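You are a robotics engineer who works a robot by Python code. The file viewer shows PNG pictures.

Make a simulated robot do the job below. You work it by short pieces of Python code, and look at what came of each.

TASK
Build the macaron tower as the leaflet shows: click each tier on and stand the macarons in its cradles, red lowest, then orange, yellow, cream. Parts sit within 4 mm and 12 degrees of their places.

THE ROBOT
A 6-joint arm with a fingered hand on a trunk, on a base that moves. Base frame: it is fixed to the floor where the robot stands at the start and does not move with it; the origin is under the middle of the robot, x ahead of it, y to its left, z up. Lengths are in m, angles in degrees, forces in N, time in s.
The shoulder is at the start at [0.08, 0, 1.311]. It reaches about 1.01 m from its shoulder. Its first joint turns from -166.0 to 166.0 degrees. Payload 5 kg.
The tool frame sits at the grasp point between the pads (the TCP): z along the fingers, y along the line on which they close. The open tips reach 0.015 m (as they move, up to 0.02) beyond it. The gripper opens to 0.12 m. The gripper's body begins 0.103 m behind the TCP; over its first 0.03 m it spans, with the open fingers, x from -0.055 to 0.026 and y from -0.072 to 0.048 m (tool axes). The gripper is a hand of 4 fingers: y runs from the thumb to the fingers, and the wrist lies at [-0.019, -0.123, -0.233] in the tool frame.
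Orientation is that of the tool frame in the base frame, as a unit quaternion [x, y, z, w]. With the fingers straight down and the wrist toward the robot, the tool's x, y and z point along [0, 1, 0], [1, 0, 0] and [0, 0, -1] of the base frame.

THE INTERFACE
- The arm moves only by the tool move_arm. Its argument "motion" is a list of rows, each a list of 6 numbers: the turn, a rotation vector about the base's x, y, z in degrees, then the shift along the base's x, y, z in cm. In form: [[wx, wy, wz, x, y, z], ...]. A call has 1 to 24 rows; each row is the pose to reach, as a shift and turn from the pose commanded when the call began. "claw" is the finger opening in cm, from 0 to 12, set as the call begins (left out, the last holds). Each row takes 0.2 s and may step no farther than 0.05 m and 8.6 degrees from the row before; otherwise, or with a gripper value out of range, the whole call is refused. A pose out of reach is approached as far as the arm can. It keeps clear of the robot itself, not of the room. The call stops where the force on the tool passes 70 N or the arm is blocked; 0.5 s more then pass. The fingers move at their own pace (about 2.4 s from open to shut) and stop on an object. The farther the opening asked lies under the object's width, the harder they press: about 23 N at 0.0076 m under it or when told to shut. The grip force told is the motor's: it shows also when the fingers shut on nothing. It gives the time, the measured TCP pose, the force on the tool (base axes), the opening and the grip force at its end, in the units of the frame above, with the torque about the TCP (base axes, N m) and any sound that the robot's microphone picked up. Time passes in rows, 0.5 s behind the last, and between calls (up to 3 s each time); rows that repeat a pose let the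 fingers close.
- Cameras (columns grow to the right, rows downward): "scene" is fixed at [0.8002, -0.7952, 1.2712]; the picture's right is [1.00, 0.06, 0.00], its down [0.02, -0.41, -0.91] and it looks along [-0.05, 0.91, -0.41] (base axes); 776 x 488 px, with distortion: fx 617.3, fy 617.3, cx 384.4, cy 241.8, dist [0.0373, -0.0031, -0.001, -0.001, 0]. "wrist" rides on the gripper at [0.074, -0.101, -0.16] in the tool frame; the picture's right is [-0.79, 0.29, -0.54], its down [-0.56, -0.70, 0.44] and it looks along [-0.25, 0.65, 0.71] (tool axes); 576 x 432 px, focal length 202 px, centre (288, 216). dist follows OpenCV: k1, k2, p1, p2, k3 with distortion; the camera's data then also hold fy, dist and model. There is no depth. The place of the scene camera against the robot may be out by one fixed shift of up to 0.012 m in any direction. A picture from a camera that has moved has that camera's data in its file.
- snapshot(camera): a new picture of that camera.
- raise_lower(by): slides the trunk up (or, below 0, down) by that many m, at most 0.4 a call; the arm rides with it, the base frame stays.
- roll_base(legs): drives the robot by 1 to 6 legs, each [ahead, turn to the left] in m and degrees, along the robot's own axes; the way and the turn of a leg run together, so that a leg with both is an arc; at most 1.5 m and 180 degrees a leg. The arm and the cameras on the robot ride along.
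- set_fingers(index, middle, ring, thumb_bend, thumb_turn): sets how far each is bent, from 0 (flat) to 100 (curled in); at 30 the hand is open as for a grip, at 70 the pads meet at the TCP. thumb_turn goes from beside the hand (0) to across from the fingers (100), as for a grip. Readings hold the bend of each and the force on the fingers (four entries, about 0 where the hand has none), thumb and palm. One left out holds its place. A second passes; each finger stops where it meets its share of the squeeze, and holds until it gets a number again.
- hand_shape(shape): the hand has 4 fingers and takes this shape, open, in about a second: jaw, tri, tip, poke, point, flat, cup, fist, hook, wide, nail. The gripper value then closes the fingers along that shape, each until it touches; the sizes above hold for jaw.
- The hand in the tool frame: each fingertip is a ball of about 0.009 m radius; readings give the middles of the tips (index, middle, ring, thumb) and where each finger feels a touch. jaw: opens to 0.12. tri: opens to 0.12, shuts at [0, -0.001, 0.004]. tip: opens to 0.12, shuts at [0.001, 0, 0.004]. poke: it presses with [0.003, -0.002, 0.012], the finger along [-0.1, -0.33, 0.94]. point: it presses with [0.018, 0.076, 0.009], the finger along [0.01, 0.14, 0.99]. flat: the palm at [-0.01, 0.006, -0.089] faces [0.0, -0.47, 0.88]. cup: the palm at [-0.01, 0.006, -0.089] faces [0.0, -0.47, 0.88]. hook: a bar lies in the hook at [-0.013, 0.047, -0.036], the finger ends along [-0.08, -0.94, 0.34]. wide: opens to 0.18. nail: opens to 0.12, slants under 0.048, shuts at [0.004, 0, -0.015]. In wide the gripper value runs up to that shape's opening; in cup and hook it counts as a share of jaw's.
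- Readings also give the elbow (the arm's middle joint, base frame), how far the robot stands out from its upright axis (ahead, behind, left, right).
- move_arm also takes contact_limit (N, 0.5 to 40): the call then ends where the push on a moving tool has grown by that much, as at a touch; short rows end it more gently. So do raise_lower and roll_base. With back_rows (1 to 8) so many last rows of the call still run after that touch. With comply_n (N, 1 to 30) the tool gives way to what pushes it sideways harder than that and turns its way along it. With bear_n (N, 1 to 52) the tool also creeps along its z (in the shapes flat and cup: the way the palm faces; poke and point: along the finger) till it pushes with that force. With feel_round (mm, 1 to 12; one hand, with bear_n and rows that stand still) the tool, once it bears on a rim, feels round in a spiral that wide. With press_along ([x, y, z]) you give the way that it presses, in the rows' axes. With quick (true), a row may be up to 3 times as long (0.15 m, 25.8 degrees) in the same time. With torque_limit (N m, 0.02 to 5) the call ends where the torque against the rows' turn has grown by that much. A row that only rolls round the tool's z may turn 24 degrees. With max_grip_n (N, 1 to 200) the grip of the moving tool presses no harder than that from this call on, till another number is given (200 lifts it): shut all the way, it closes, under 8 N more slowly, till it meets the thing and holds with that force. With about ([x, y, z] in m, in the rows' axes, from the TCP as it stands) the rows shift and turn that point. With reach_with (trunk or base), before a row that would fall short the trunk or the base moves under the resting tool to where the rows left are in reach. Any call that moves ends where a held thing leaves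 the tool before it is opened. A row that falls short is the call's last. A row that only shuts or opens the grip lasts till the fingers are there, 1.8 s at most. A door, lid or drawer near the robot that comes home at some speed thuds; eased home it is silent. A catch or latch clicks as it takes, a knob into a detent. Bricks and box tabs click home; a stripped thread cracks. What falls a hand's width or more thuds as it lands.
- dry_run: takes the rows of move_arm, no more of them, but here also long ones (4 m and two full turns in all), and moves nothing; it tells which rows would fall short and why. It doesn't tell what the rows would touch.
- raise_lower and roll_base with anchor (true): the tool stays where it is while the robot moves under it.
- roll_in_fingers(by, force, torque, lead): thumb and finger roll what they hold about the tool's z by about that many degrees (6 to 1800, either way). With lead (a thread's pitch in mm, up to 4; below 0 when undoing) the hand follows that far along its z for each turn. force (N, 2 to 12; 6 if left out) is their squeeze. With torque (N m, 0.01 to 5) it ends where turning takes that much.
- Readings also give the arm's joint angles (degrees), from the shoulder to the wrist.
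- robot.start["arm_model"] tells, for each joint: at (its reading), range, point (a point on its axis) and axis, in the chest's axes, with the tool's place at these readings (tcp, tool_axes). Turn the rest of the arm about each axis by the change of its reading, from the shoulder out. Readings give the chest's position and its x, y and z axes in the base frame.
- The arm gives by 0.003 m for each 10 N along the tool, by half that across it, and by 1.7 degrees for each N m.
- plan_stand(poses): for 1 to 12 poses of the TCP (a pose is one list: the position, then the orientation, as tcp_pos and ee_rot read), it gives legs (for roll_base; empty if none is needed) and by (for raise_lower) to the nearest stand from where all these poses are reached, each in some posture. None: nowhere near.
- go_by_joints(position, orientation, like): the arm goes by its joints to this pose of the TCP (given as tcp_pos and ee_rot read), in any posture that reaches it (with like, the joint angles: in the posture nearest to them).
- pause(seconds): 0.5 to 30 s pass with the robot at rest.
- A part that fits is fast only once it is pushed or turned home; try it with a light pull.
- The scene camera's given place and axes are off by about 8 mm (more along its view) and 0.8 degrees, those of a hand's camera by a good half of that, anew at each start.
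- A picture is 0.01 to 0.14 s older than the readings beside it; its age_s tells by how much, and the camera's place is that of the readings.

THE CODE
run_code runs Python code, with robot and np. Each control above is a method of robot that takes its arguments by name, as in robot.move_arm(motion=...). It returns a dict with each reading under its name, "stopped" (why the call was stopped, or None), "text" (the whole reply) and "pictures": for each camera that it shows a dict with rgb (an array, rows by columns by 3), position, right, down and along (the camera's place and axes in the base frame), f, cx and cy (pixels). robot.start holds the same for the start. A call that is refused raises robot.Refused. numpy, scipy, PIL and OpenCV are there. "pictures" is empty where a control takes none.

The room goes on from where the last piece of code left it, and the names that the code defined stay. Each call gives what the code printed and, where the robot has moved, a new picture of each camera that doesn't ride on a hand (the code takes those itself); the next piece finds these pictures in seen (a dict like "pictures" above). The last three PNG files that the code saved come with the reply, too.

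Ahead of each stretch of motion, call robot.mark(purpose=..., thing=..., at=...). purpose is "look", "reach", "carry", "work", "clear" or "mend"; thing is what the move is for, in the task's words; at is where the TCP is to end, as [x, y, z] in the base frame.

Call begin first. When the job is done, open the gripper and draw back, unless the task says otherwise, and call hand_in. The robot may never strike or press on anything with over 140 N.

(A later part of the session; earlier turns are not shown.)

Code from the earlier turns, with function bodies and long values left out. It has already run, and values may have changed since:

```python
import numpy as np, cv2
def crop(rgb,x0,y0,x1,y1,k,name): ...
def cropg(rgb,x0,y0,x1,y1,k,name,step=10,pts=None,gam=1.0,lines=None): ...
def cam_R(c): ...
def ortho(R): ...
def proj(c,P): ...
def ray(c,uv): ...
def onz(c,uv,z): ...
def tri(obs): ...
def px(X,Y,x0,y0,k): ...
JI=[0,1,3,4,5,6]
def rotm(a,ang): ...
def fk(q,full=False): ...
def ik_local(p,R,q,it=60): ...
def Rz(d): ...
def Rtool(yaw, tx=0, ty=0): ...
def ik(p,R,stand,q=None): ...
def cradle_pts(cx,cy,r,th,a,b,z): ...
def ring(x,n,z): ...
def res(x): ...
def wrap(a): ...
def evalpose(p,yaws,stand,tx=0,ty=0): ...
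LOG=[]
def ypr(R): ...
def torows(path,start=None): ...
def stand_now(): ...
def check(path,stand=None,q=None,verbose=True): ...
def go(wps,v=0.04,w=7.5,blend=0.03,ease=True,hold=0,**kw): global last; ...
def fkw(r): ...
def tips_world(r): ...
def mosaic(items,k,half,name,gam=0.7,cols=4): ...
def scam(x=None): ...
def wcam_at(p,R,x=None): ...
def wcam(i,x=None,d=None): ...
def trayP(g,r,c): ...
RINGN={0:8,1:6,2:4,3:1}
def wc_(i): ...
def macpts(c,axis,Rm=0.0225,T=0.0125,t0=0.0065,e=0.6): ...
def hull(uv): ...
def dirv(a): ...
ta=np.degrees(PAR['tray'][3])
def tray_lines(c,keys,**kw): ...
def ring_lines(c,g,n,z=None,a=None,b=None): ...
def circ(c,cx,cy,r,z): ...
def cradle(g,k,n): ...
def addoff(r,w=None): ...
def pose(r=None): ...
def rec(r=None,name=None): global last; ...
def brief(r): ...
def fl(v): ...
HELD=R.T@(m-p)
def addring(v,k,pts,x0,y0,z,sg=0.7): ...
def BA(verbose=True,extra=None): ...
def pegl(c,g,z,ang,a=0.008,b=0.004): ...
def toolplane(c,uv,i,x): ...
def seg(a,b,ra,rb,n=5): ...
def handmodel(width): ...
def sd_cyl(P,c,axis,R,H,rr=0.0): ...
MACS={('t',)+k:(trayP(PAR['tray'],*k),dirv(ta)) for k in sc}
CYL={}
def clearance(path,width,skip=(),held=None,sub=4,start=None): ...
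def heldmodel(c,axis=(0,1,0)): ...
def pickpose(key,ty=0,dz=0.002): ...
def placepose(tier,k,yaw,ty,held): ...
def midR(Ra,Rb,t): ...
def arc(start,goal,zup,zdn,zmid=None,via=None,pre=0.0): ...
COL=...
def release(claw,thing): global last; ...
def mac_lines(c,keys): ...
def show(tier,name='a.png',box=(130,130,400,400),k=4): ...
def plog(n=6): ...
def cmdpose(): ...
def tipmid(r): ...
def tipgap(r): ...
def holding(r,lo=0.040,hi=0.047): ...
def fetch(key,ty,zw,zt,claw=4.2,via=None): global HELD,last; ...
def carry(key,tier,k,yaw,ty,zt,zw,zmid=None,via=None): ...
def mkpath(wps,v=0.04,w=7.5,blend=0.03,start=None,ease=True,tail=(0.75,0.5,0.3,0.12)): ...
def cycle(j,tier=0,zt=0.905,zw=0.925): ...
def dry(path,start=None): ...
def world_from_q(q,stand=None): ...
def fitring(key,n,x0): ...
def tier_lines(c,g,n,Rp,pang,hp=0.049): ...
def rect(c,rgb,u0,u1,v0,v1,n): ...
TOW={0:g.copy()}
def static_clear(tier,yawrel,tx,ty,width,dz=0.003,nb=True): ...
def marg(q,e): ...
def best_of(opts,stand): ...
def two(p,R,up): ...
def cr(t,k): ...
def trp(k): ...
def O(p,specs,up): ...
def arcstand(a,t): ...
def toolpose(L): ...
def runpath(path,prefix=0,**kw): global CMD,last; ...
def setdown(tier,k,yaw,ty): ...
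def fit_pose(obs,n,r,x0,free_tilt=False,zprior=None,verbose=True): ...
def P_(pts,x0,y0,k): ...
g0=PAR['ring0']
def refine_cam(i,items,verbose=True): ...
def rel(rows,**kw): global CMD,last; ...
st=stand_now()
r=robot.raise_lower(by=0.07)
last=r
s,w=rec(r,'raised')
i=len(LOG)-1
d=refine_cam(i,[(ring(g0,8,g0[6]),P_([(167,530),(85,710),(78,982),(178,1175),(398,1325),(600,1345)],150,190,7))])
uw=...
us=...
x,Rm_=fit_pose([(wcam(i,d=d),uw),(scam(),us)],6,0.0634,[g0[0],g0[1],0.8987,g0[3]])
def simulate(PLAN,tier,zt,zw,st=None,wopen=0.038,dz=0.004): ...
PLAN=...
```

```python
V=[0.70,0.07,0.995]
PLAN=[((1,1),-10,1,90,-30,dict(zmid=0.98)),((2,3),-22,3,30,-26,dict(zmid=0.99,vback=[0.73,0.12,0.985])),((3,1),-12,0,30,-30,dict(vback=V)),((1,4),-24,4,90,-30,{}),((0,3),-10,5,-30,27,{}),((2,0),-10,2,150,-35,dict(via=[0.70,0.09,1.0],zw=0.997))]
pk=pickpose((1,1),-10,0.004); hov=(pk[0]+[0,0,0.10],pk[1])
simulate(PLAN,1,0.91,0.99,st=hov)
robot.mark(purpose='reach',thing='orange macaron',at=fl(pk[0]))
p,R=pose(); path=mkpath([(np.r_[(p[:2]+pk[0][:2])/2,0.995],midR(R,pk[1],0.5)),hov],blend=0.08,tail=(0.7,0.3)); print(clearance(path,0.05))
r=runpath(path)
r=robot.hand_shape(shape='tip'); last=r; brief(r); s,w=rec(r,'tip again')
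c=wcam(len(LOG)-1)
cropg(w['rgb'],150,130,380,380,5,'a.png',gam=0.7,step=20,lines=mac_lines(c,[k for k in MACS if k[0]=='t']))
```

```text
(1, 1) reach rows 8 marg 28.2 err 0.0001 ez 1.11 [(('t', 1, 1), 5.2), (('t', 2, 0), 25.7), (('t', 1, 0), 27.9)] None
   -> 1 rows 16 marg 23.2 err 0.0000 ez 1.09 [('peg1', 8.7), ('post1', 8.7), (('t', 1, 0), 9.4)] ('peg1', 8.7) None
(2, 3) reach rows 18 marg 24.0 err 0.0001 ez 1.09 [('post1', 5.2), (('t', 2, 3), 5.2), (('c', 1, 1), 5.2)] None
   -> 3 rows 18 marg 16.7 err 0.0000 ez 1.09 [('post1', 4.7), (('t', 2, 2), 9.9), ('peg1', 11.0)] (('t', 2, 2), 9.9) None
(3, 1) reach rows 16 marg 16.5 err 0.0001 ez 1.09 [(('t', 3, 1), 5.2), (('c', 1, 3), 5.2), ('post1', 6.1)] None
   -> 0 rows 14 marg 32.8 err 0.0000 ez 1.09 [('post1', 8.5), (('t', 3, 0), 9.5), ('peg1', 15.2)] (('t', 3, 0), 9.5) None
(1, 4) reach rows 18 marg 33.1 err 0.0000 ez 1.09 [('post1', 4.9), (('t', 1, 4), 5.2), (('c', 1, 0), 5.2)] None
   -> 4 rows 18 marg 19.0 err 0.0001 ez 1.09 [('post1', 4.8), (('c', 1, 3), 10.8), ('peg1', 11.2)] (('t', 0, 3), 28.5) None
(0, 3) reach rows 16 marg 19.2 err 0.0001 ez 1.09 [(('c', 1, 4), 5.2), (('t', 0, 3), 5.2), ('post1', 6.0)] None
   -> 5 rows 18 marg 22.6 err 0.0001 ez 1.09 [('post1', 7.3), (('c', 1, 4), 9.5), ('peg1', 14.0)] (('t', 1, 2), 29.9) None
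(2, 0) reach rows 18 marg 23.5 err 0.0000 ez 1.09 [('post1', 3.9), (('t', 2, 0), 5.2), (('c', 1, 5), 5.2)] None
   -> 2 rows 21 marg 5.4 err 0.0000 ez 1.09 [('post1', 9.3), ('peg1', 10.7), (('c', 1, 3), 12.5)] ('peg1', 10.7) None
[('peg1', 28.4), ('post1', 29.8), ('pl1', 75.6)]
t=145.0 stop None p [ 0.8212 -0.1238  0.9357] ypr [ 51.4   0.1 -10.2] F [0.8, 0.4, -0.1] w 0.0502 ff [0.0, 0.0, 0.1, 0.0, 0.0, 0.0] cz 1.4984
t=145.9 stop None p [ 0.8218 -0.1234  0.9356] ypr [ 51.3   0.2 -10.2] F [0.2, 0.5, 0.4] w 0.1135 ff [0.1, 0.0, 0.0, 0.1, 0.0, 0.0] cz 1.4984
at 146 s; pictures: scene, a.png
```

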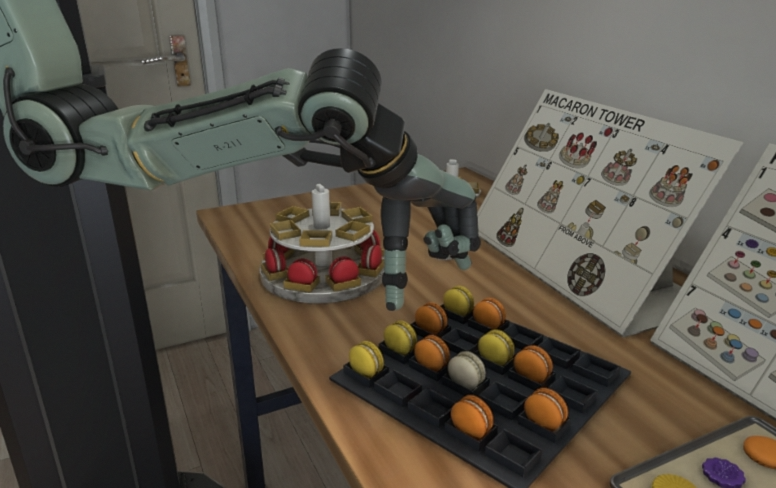

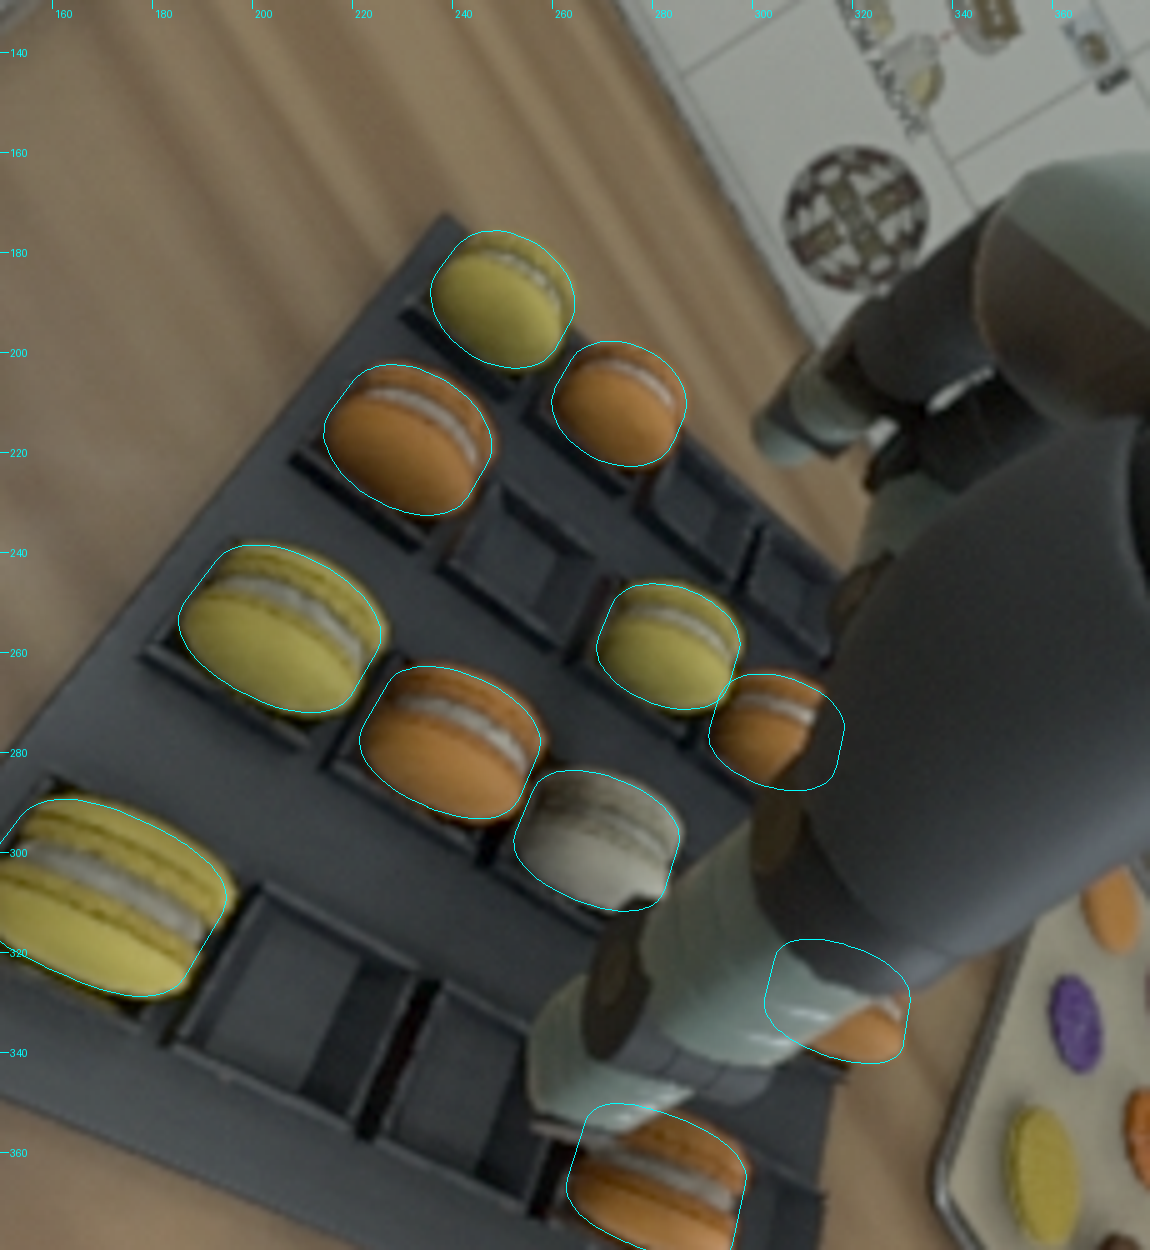

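```python
def grip_here(key,force=4):
    global last,HELD
    r=robot.move_arm(motion=[[0.]*6],claw=0,max_grip_n=force); last=r; brief(r); rec(r,'grip'); print('gap',tipgap(r))
    assert holding(r)
    p,R=pose(); HELD=R.T@(MACS.pop(('t',)+key)[0]-p); HELD[1]=tipmid(r)[1]+0.0003; print('held',HELD*1e3)
def fetch(key,ty,zw,zt,claw=3.8,via=None,direct=False,dz=0.004):
    pk=pickpose(key,ty,dz); robot.mark(purpose='reach',thing=COL[key]+' macaron',at=fl(pk[0]))
    path=mkpath([(pk[0]+[0,0,0.05],pk[1]),pk],v=0.022) if direct else mkpath(arc(pose(),pk,zw,zt-0.01,via=via),blend=0.03)
    r=runpath(path,claw=claw); assert r['stopped'] is None
    rec(r,'at %s'%(key,)); p,R=pose(); e=R.T@(p-pk[0]); print('pick err (tool) mm',e*1e3); assert np.abs(e).max()<0.004
    grip_here(key)
def setdown(tier,k,yaw,ty):
    g,R,cen,a=placepose(tier,k,yaw,ty,HELD); assert np.linalg.norm((pose()[0]-g)[:2])<0.006
    r=runpath([(g+[0,0,0.009],R),(g+[0,0,0.004],R),(g+[0,0,0.001],R),(g-[0,0,0.0008],R),(g-[0,0,0.002],R)],contact_limit=2.0)
    rec(r,'set %d %d'%(tier,k)); p,_=pose(); print('set err mm',(p-g)*1e3); MACS[('c',tier,k)]=(cen,dirv(a)); return (p-g)
def showheld(tier,name='a.png',box=(170,150,400,380),k=6):
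    i=len(LOG)-1; c=wcam(i); p,R=toolpose(LOG[i])
    cropg(LOG[i]['w']['rgb'],*box,k,name,gam=0.6,step=20,lines=mac_lines(c,[q for q in MACS if q[:2]==('c',tier)])+ring_lines(c,TOW[tier],RINGN[tier])+[hull(proj(c,macpts(p+R@HELD,R@HAX,T=0.0138)))])
HAX=np.array([0,1.,0])
key,ty,k,yaw,ty2,o=PLAN[0]
fetch(key,ty,0.99,0.91,direct=True); carry(key,1,k,yaw,ty2,0.91,o.get('zw',0.99),zmid=o.get('zmid'),via=o.get('via'))
showheld(1); cropg(LOG[-1]['s']['rgb'],230,110,410,290,7,'b.png',gam=0.7)
```

```text
t=148.3 stop None p [ 0.8254 -0.1236  0.8371] ypr [ 50.9   0.2 -10.1] F [0.0, -0.3, -0.3] w 0.0346 ff [0.1, 0.1, 0.0, 0.0, 0.0, 0.0] cz 1.4984
pick err (tool) mm [-1.1071  1.3318 -0.6409]
t=149.6 stop None p [ 0.8254 -0.1237  0.8371] ypr [ 50.9   0.2 -10.1] F [-0.21, -0.1, 0.16] w 0.0248 ff [3.6, 0.0, 0.1, 0.0, 3.9, 0.1] cz 1.4984
   > touch: [[0.001, 0.0143, 0.0052], -, -, [0.0002, -0.0142, 0.0036]]
gap 0.0427314872196136
held [ 1.8584 -0.05    8.9538]
t=153.1 stop None p [0.6398 0.2144 0.9342] ypr [ 90.6   0.  -30. ] F [-0.6, 0.3, 0.6] w 0.0248 ff [3.5, 0.0, 0.1, 0.1, 3.5, 0.0] cz 1.4984
   > touch: [[0.0012, 0.014, 0.0053], -, -, [0.0011, -0.0135, 0.0038]]
over err mm [-0.3557  0.5143 16.6026]
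at 153 s; pictures: scene, a.png, b.png
```

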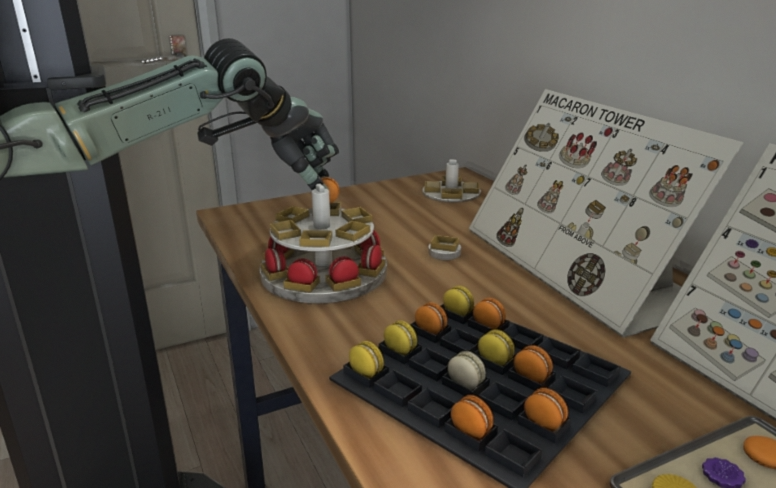

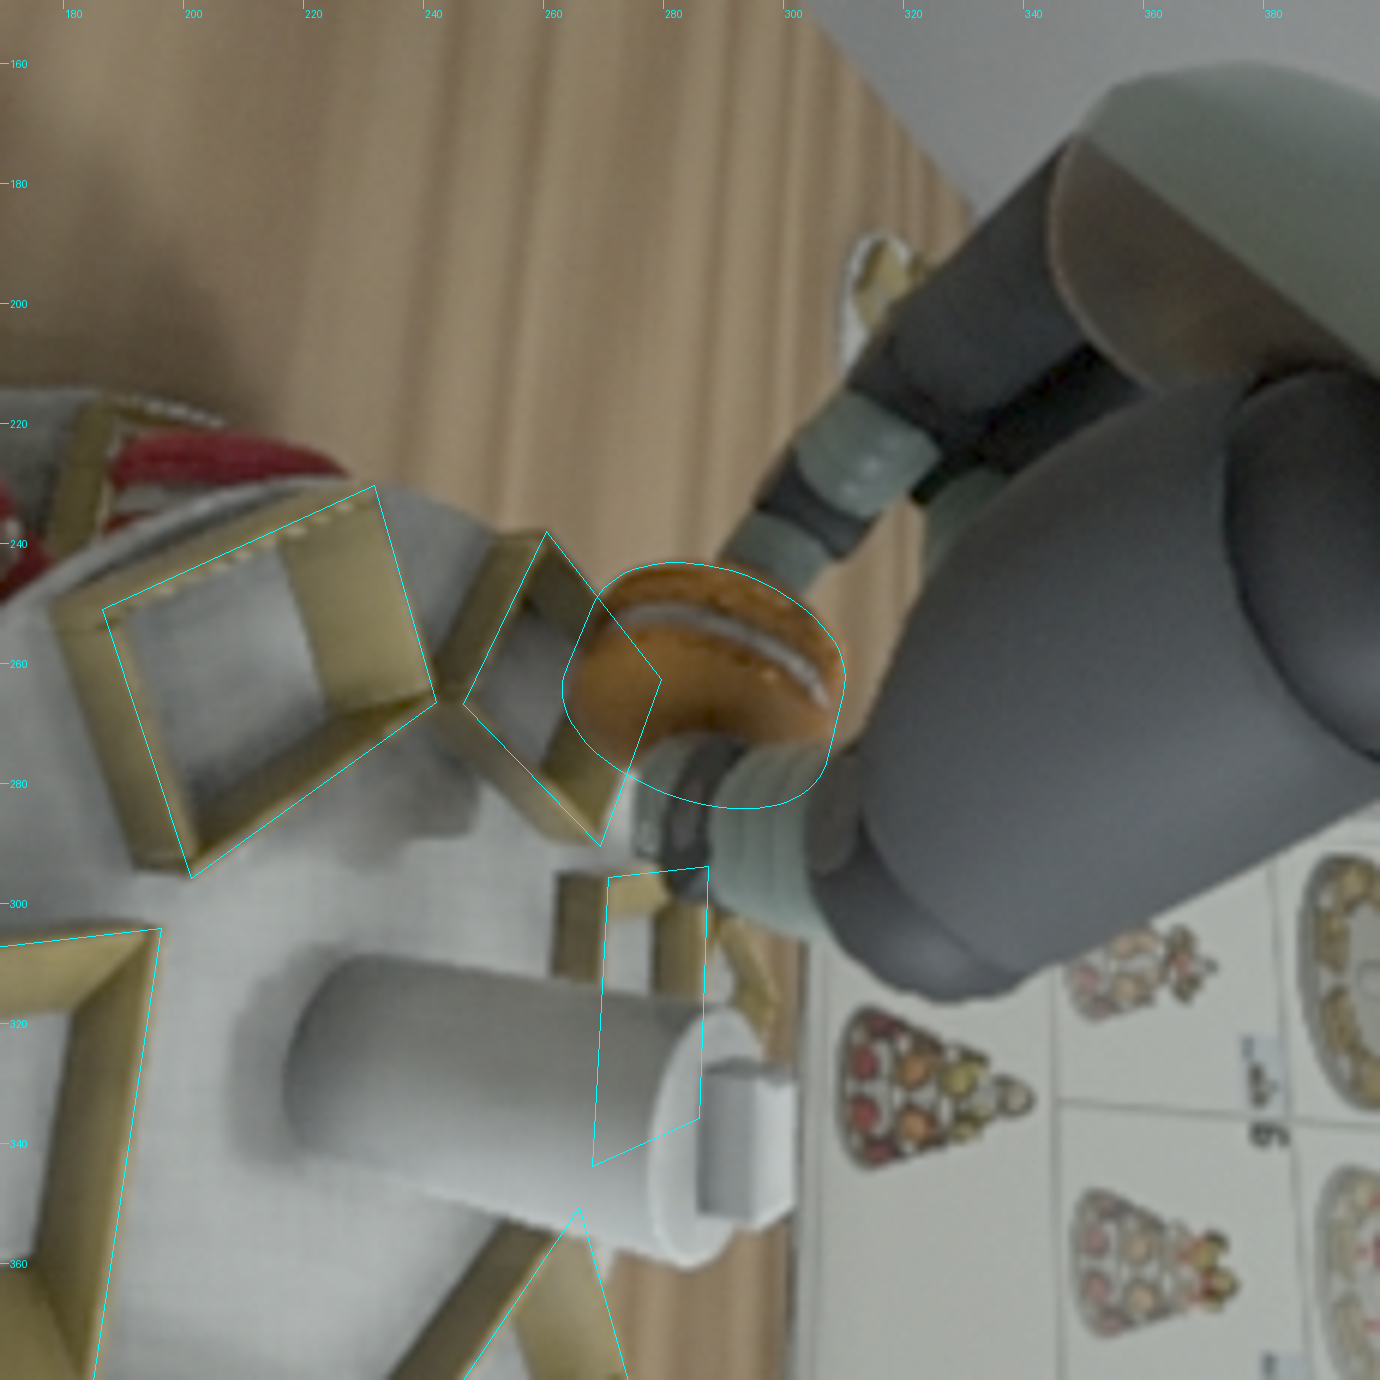

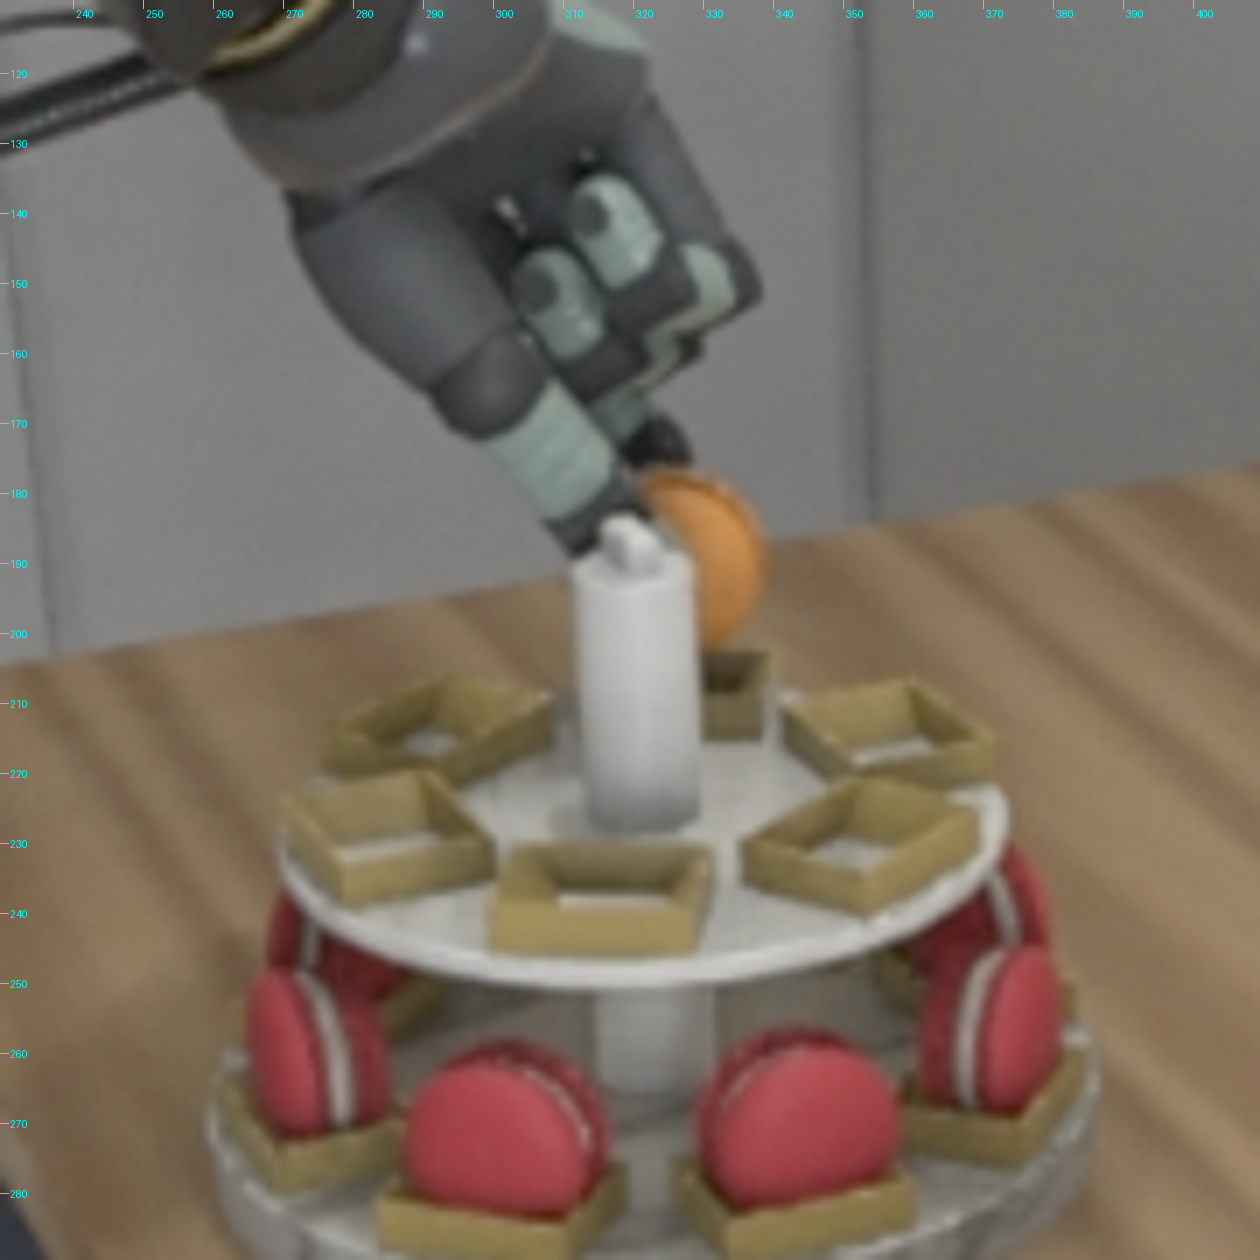

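```python
e=setdown(1,k,yaw,ty2); assert abs(e[2])<0.003
def cyc1(j):
    key,ty,k,yaw,ty2,o=PLAN[j]
    release(3.8,'orange macaron'); assert max(last['finger forces'])<1
    fetch(key,ty,0.99,0.91,via=o.get('vback')); carry(key,1,k,yaw,ty2,0.91,o.get('zw',0.99),zmid=o.get('zmid'),via=o.get('via'))
    e=setdown(1,k,yaw,ty2); return e
e=cyc1(1); showheld(1,box=(150,100,400,350),k=5); cropg(LOG[-1]['s']['rgb'],230,110,410,290,7,'b.png',gam=0.7,lines=mac_lines(scam(),[q for q in MACS if q[:2]==('c',1)]))
```

```text
t=155.1 stop stopped in row 5: the force on the tool changed by as much as was asked; the commanded pose now lies on the row's line, as far along as the tool got p [0.6389 0.2142 0.9164] ypr [ 90.5  -0.1 -30. ] F [-0.4, 0.2, 1.0] w 0.0248 ff [3.5, 0.0, 0.1, 0.1, 3.7, 0.0] cz 1.4984
   > touch: [[0.0001, 0.014, 0.0052], -, -, [0.0005, -0.0135, 0.0038]]
   > stopped in row 5: the force on the tool changed by as much as was asked; the commanded pose now lies on the row's line, as far along as the tool got
set err mm [-1.3201  0.2244 -1.2131]
released: w 0.0355 [0.0, 0.0, 0.0, 0.0, 0.1, 0.1] None
t=160.8 stop None p [ 0.95   -0.1422  0.8371] ypr [ 51.2   0.2 -21.8] F [0.4, -0.1, -0.6] w 0.0357 ff [0.1, 0.0, 0.1, 0.0, 0.0, 0.0] cz 1.4984
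pick err (tool) mm [-2.2757 -0.6841 -0.3932]
t=162.1 stop None p [ 0.9501 -0.142   0.837 ] ypr [ 50.7   0.2 -21.8] F [-0.22, 0.18, 0.21] w 0.0227 ff [4.5, 0.0, 0.1, 0.0, 4.5, 0.0] cz 1.4984
   > touch: [[0.0017, 0.0142, 0.0048], -, -, [-0.0001, -0.0142, 0.0043]]
gap 0.04345089182053689
held [ 3.5732 -1.2     8.2989]
t=166.0 stop None p [0.5906 0.1195 0.9343] ypr [ 30.   -0.  -26.1] F [-0.2, 0.1, 0.2] w 0.0218 ff [4.3, 0.1, 0.0, 0.0, 4.3, 0.0] cz 1.4984
   > touch: [[0.0006, 0.0137, 0.0055], -, -, [0.0018, -0.0139, 0.0033]]
over err mm [ 0.9411  0.0903 16.3629]
t=167.7 stop stopped in row 5: the force on the tool changed by as much as was asked; the commanded pose now lies on the row's line, as far along as the tool got p [0.5895 0.1183 0.918 ] ypr [ 30.1  -0.1 -26.1] F [-0.2, -0.6, 0.3] w 0.0218 ff [4.4, 0.0, 0.0, 0.1, 4.5, 0.0] cz 1.4984
   > touch: [[0.0015, 0.0141, 0.0049], -, -, [0.0007, -0.0139, 0.004]]
   > stopped in row 5: the force on the tool changed by as much as was asked; the commanded pose now lies on the row's line, as far along as the tool got
set err mm [ 0.1231 -0.9076  0.079 ]
at 168 s; pictures: scene, a.png, b.png
```

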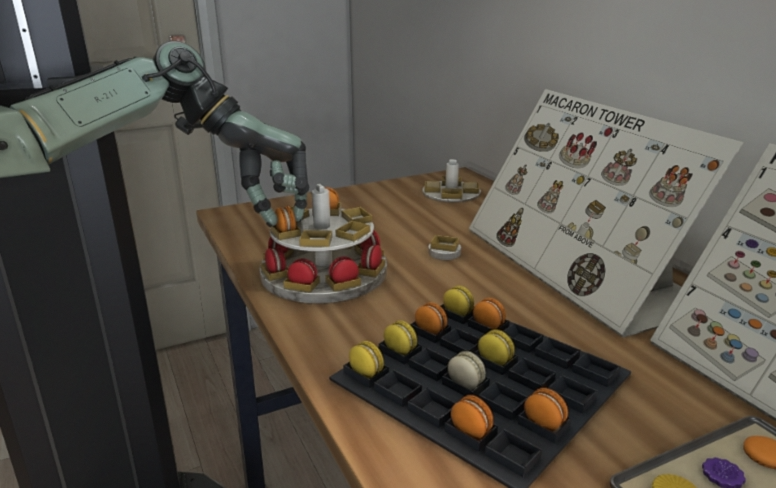

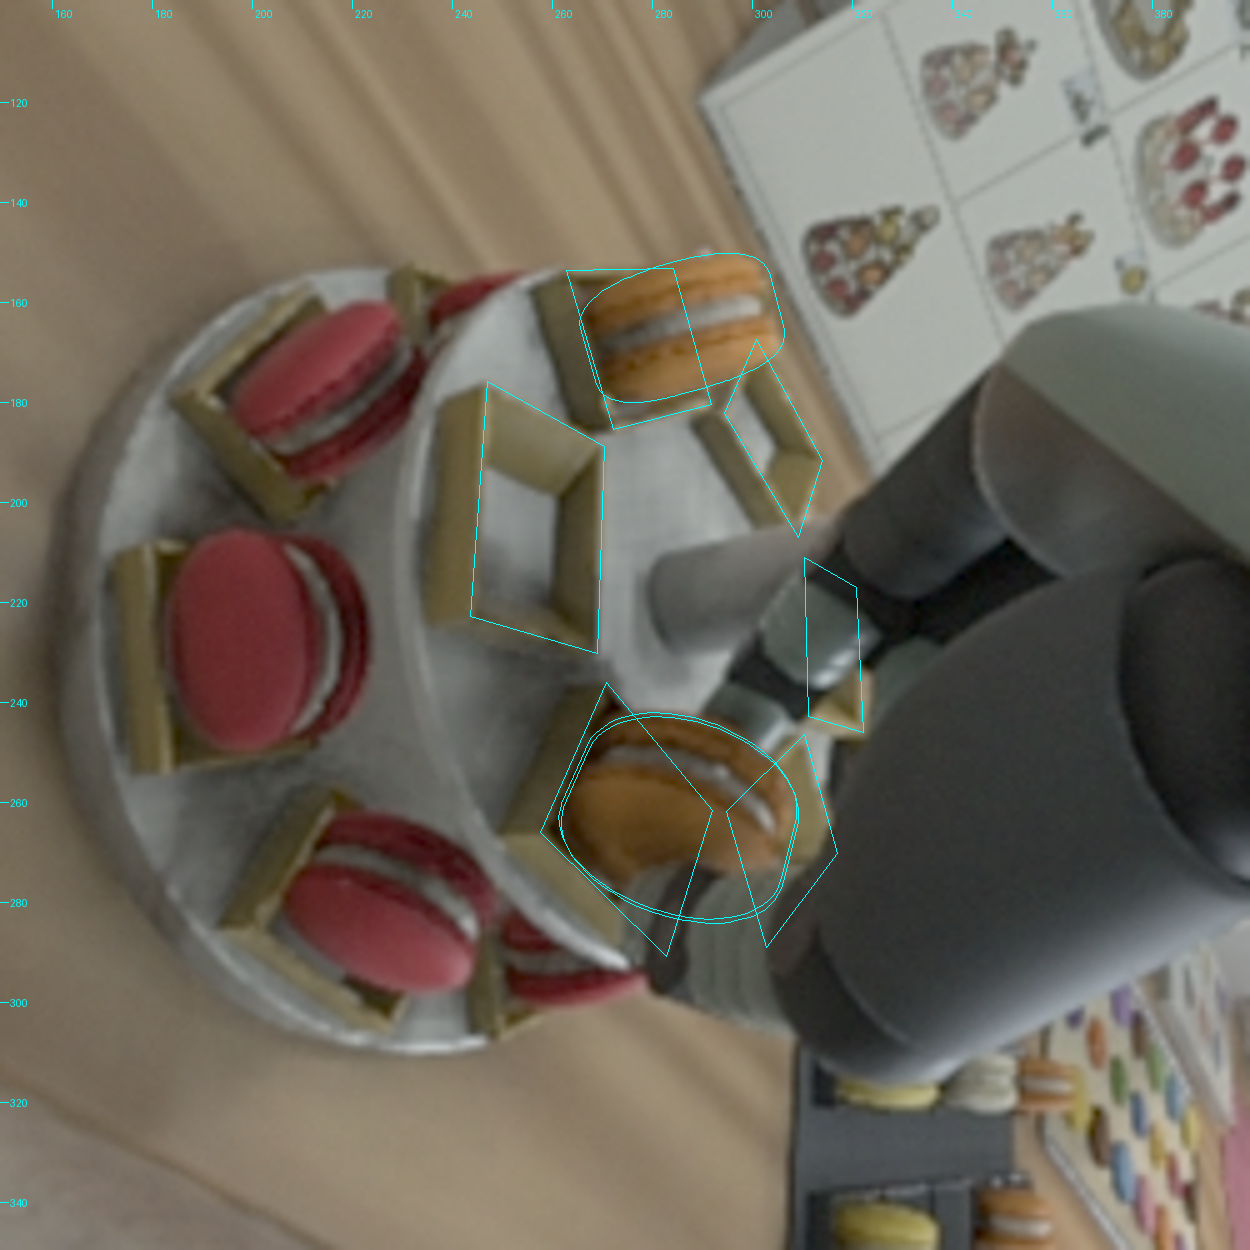

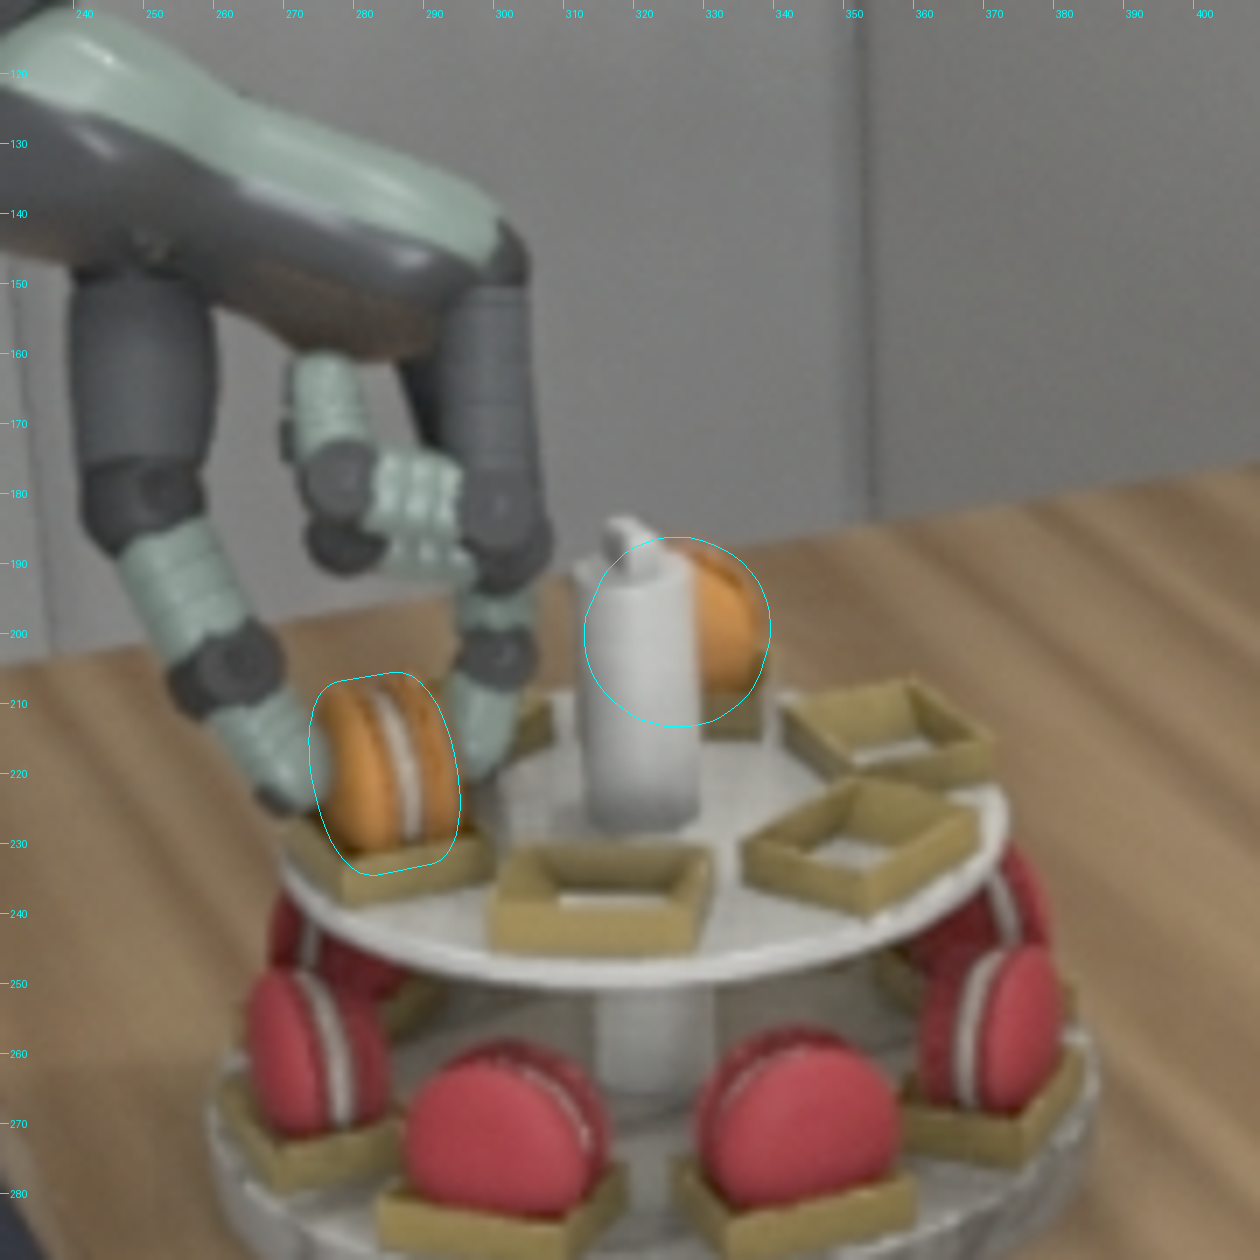

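```python
assert abs(e[2])<0.003
def cyc1(j):
    key,ty,k,yaw,ty2,o=PLAN[j]
    release(3.9,'orange macaron'); assert max(last['finger forces'])<1
    fetch(key,ty,0.99,0.91,via=o.get('vback'),claw=None or 3.9); carry(key,1,k,yaw,ty2,0.91,o.get('zw',0.99),zmid=o.get('zmid'),via=o.get('via'))
    e=setdown(1,k,yaw,ty2); assert 'heard' not in last['text']; return e
e=cyc1(2); showheld(1,'a.png',box=(120,150,400,400),k=4); assert abs(e[2])<0.003
e=cyc1(3); showheld(1,'c.png',box=(150,100,400,350),k=4); cropg(LOG[-1]['s']['rgb'],230,110,410,290,6,'b.png',gam=0.7,lines=mac_lines(scam(),[q for q in MACS if q[:2]==('c',1)]))
```

```text
released: w 0.0359 [0.1, 0.0, 0.0, 0.0, 0.0, 0.1] None
t=172.8 stop None p [ 0.9078 -0.0219  0.8378] ypr [ 50.9  -0.1 -11.8] F [-0.1, -0.2, -0.7] w 0.0359 ff [0.0, 0.0, 0.0, 0.1, 0.0, 0.0] cz 1.4984
pick err (tool) mm [-1.0867 -0.0334 -1.3247]
t=174.1 stop None p [ 0.908  -0.0219  0.838 ] ypr [ 50.9  -0.2 -11.8] F [0.16, -0.01, 0.2] w 0.0234 ff [3.9, 0.1, 0.1, 0.1, 4.0, 0.0] cz 1.4984
   > touch: [[0.0009, 0.0129, 0.0056], -, -, [0.0, -0.0141, 0.0033]]
gap 0.042055201818562225
held [ 2.0541 -2.2     9.6745]
t=177.4 stop None p [0.6986 0.1884 0.936 ] ypr [ 30.6   0.2 -29.9] F [0.7, -0.1, 0.4] w 0.0233 ff [3.7, 0.0, 0.0, 0.0, 3.8, 0.0] cz 1.4984
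   > touch: [[0.0011, 0.0133, 0.0051], -, -, [0.0002, -0.0152, 0.0032]]
over err mm [ 0.0158  2.088  17.7291]
t=179.2 stop stopped in row 5: the force on the tool changed by as much as was asked; the commanded pose now lies on the row's line, as far along as the tool got p [0.6985 0.1866 0.9167] ypr [ 30.4  -0.3 -30.1] F [0.7, 0.3, 1.5] w 0.0234 ff [4.1, 0.1, 0.1, 0.1, 4.0, 0.1] cz 1.4984
   > touch: [[0.0004, 0.0128, 0.0046], -, -, [-0.0002, -0.0148, 0.0025]]
   > stopped in row 5: the force on the tool changed by as much as was asked; the commanded pose now lies on the row's line, as far along as the tool got
set err mm [-0.0383  0.2771 -1.5973]
released: w 0.0386 [0.0, 0.1, 0.1, 0.0, 0.0, 0.0] None
t=185.0 stop None p [ 0.9487 -0.2256  0.8361] ypr [ 50.9   0.2 -24.1] F [0.3, 0.7, -0.5] w 0.0387 ff [0.1, 0.0, 0.0, 0.0, 0.1, 0.0] cz 1.4984
pick err (tool) mm [ 0.3571 -0.1101 -0.3645]
t=186.5 stop None p [ 0.9481 -0.2253  0.8357] ypr [ 50.9   0.1 -24.2] F [-0.05, 0.07, 0.17] w 0.0222 ff [3.9, 0.0, 0.0, 0.0, 3.7, 0.0] cz 1.4984
   > touch: [[0.0019, 0.0126, 0.0056], -, -, [-0.0002, -0.0157, 0.0033]]
gap 0.04357005852646975
held [ 0.6197 -1.35    8.2558]
t=190.3 stop None p [0.6417 0.0871 0.9337] ypr [ 90.5   0.3 -30.1] F [0.6, 0.0, -0.2] w 0.0245 ff [3.7, 0.0, 0.0, 0.1, 3.8, 0.1] cz 1.4984
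   > touch: [[0.0006, 0.0135, 0.005], -, -, [-0.0003, -0.0151, 0.0028]]
over err mm [ 1.3266 -1.349  17.3576]
t=192.2 stop stopped in row 5: the force on the tool changed by as much as was asked; the commanded pose now lies on the row's line, as far along as the tool got p [0.6398 0.0886 0.9161] ypr [ 90.3  -0.3 -30. ] F [-0.2, -0.2, 1.2] w 0.0245 ff [3.8, 0.1, 0.0, 0.0, 3.9, 0.1] cz 1.4984
   > touch: [[0.0013, 0.0131, 0.0045], -, -, [-0.0001, -0.0141, 0.0029]]
   > stopped in row 5: the force on the tool changed by as much as was asked; the commanded pose now lies on the row's line, as far along as the tool got
set err mm [-0.5707 -0.0432 -0.2621]
at 192 s; pictures: scene, a.png, c.png, b.png
```

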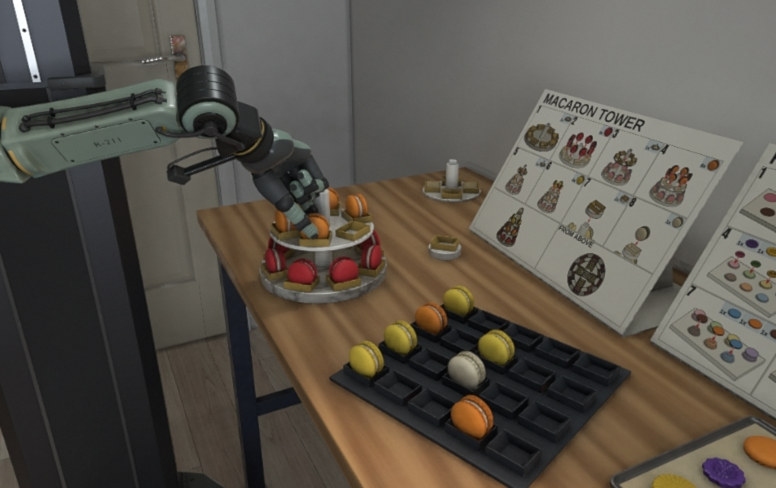

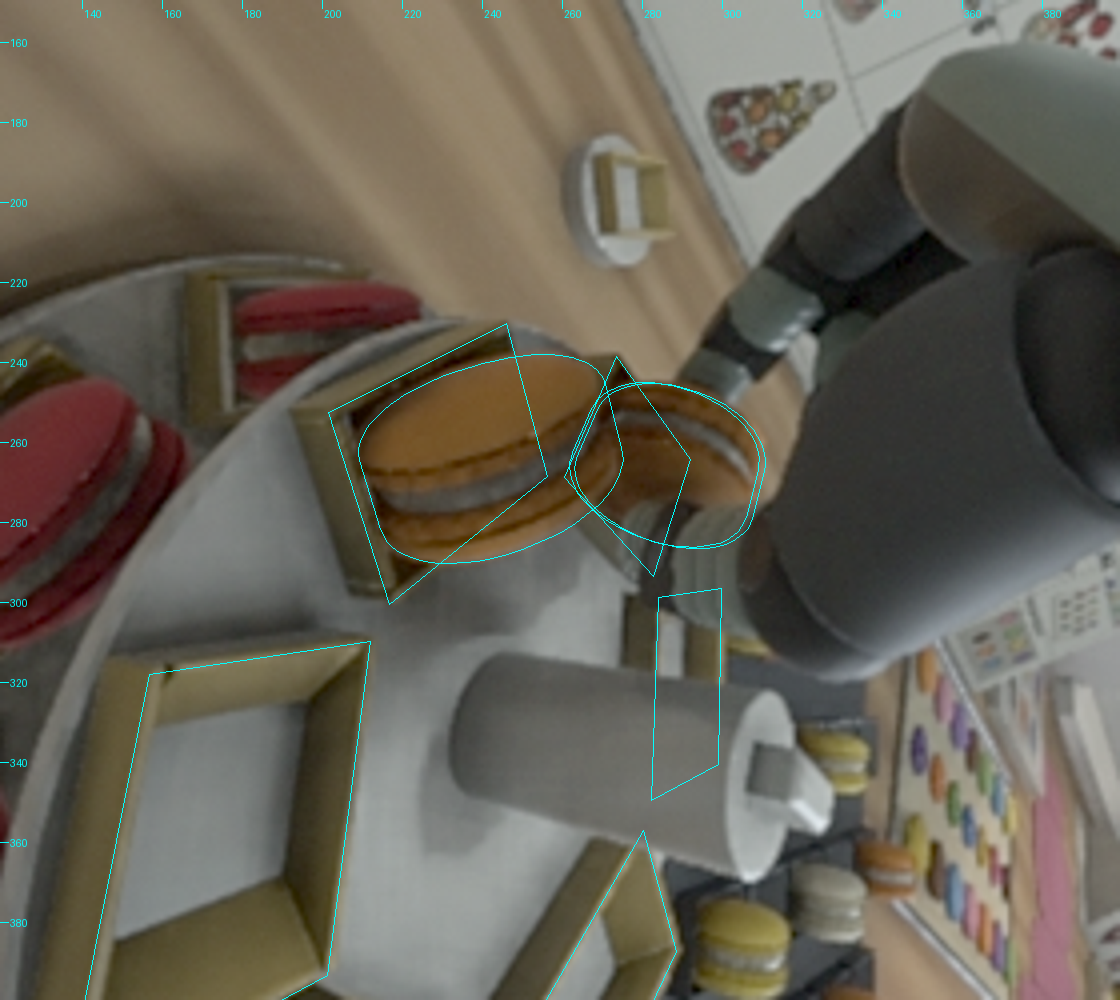

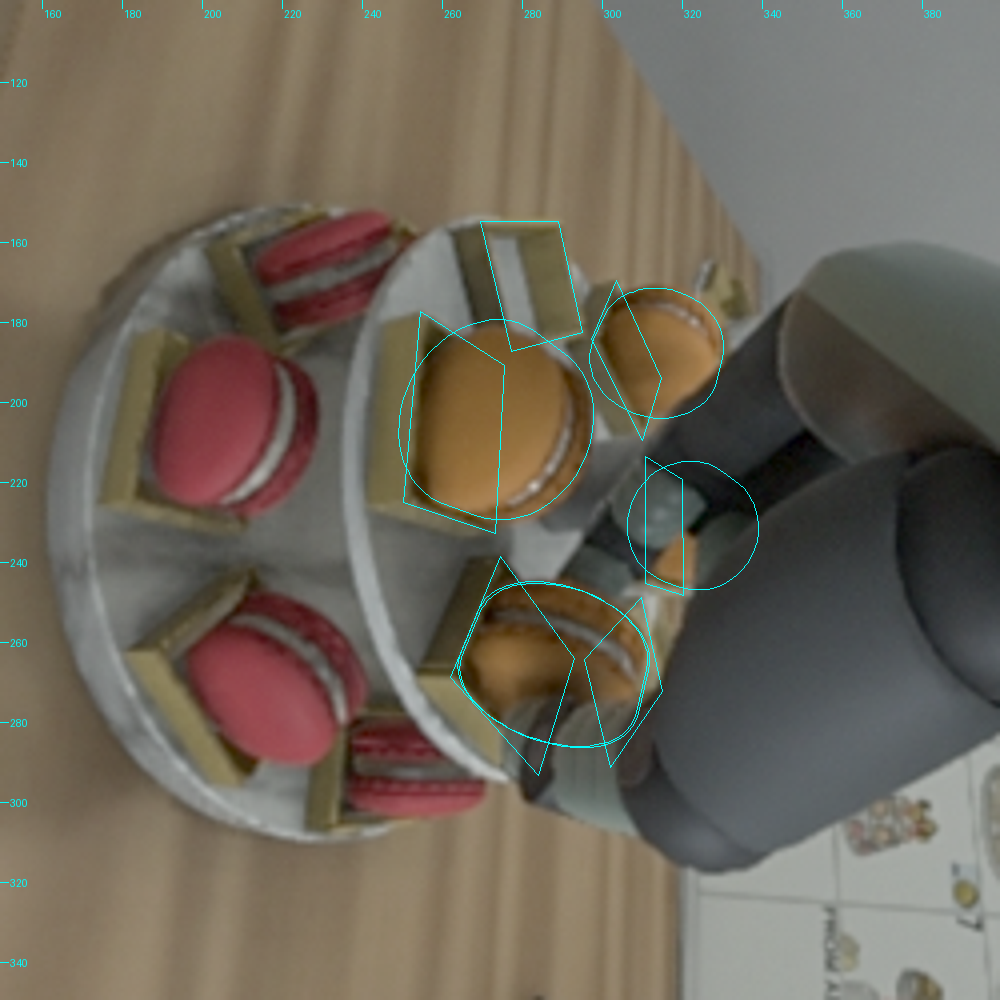

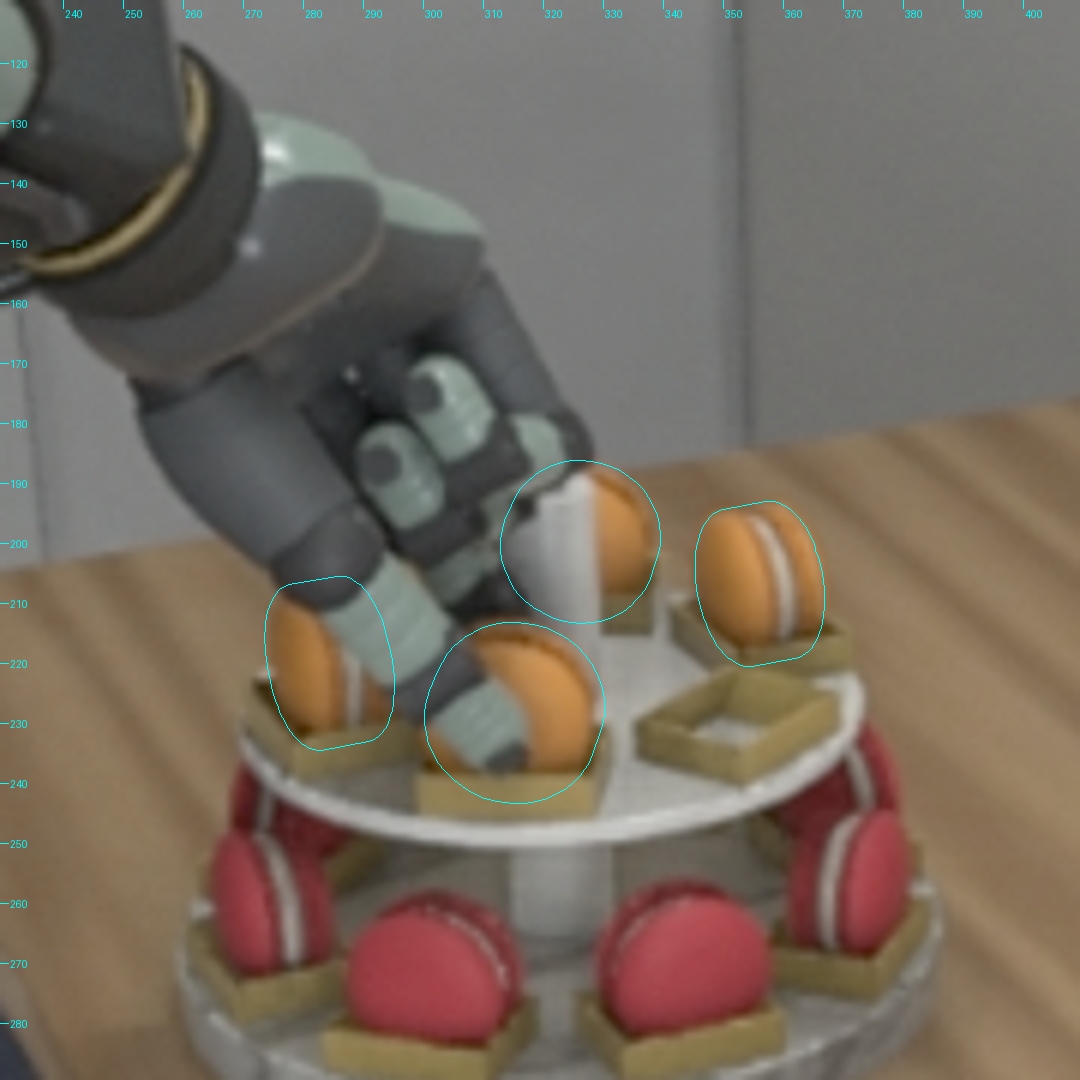

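```python
assert abs(e[2])<0.003
e=cyc1(4); showheld(1,'a.png',box=(150,170,400,420),k=4); cropg(LOG[-1]['s']['rgb'],230,110,410,290,6,'b.png',gam=0.7,lines=mac_lines(scam(),[q for q in MACS if q[:2]==('c',1)]))
```

```text
released: w 0.0375 [0.1, 0.0, 0.1, 0.0, 0.1, 0.0] None
t=197.8 stop None p [ 0.8658 -0.2443  0.836 ] ypr [ 50.9   0.3 -10. ] F [0.0, -1.0, -1.0] w 0.0375 ff [0.1, 0.1, 0.0, 0.1, 0.0, 0.0] cz 1.4984
pick err (tool) mm [-0.0234 -0.7664  0.2851]
t=199.1 stop None p [ 0.8654 -0.2439  0.8363] ypr [ 51.1   0.3 -10.1] F [0.0, 0.07, 0.1] w 0.0212 ff [4.6, 0.1, 0.1, 0.1, 4.6, 0.0] cz 1.4984
   > touch: [[0.0002, 0.0135, 0.0052], -, -, [-0.0005, -0.0154, 0.0041]]
gap 0.042821256403800204
held [ 0.1842 -1.45    8.3033]
t=203.2 stop None p [0.6975 0.1136 0.9331] ypr [-29.4  -0.   27. ] F [0.1, 0.4, -0.2] w 0.0197 ff [4.5, 0.1, 0.0, 0.0, 4.7, 0.0] cz 1.4984
   > touch: [[0.0005, 0.0132, 0.0064], -, -, [-0.0004, -0.014, 0.0036]]
over err mm [-0.4877 -1.4301 16.8755]
t=204.5 stop None p [0.6975 0.1157 0.915 ] ypr [-29.4  -0.1  27. ] F [0.2, -0.6, 1.7] w 0.0198 ff [4.7, 0.0, 0.0, 0.0, 5.1, 0.1] cz 1.4984
   > touch: [[0.0007, 0.0134, 0.0063], -, -, [-0.0001, -0.0146, 0.0045]]
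set err mm [-0.3481  0.5941 -1.1553]
at 205 s; pictures: scene, a.png, b.png
```

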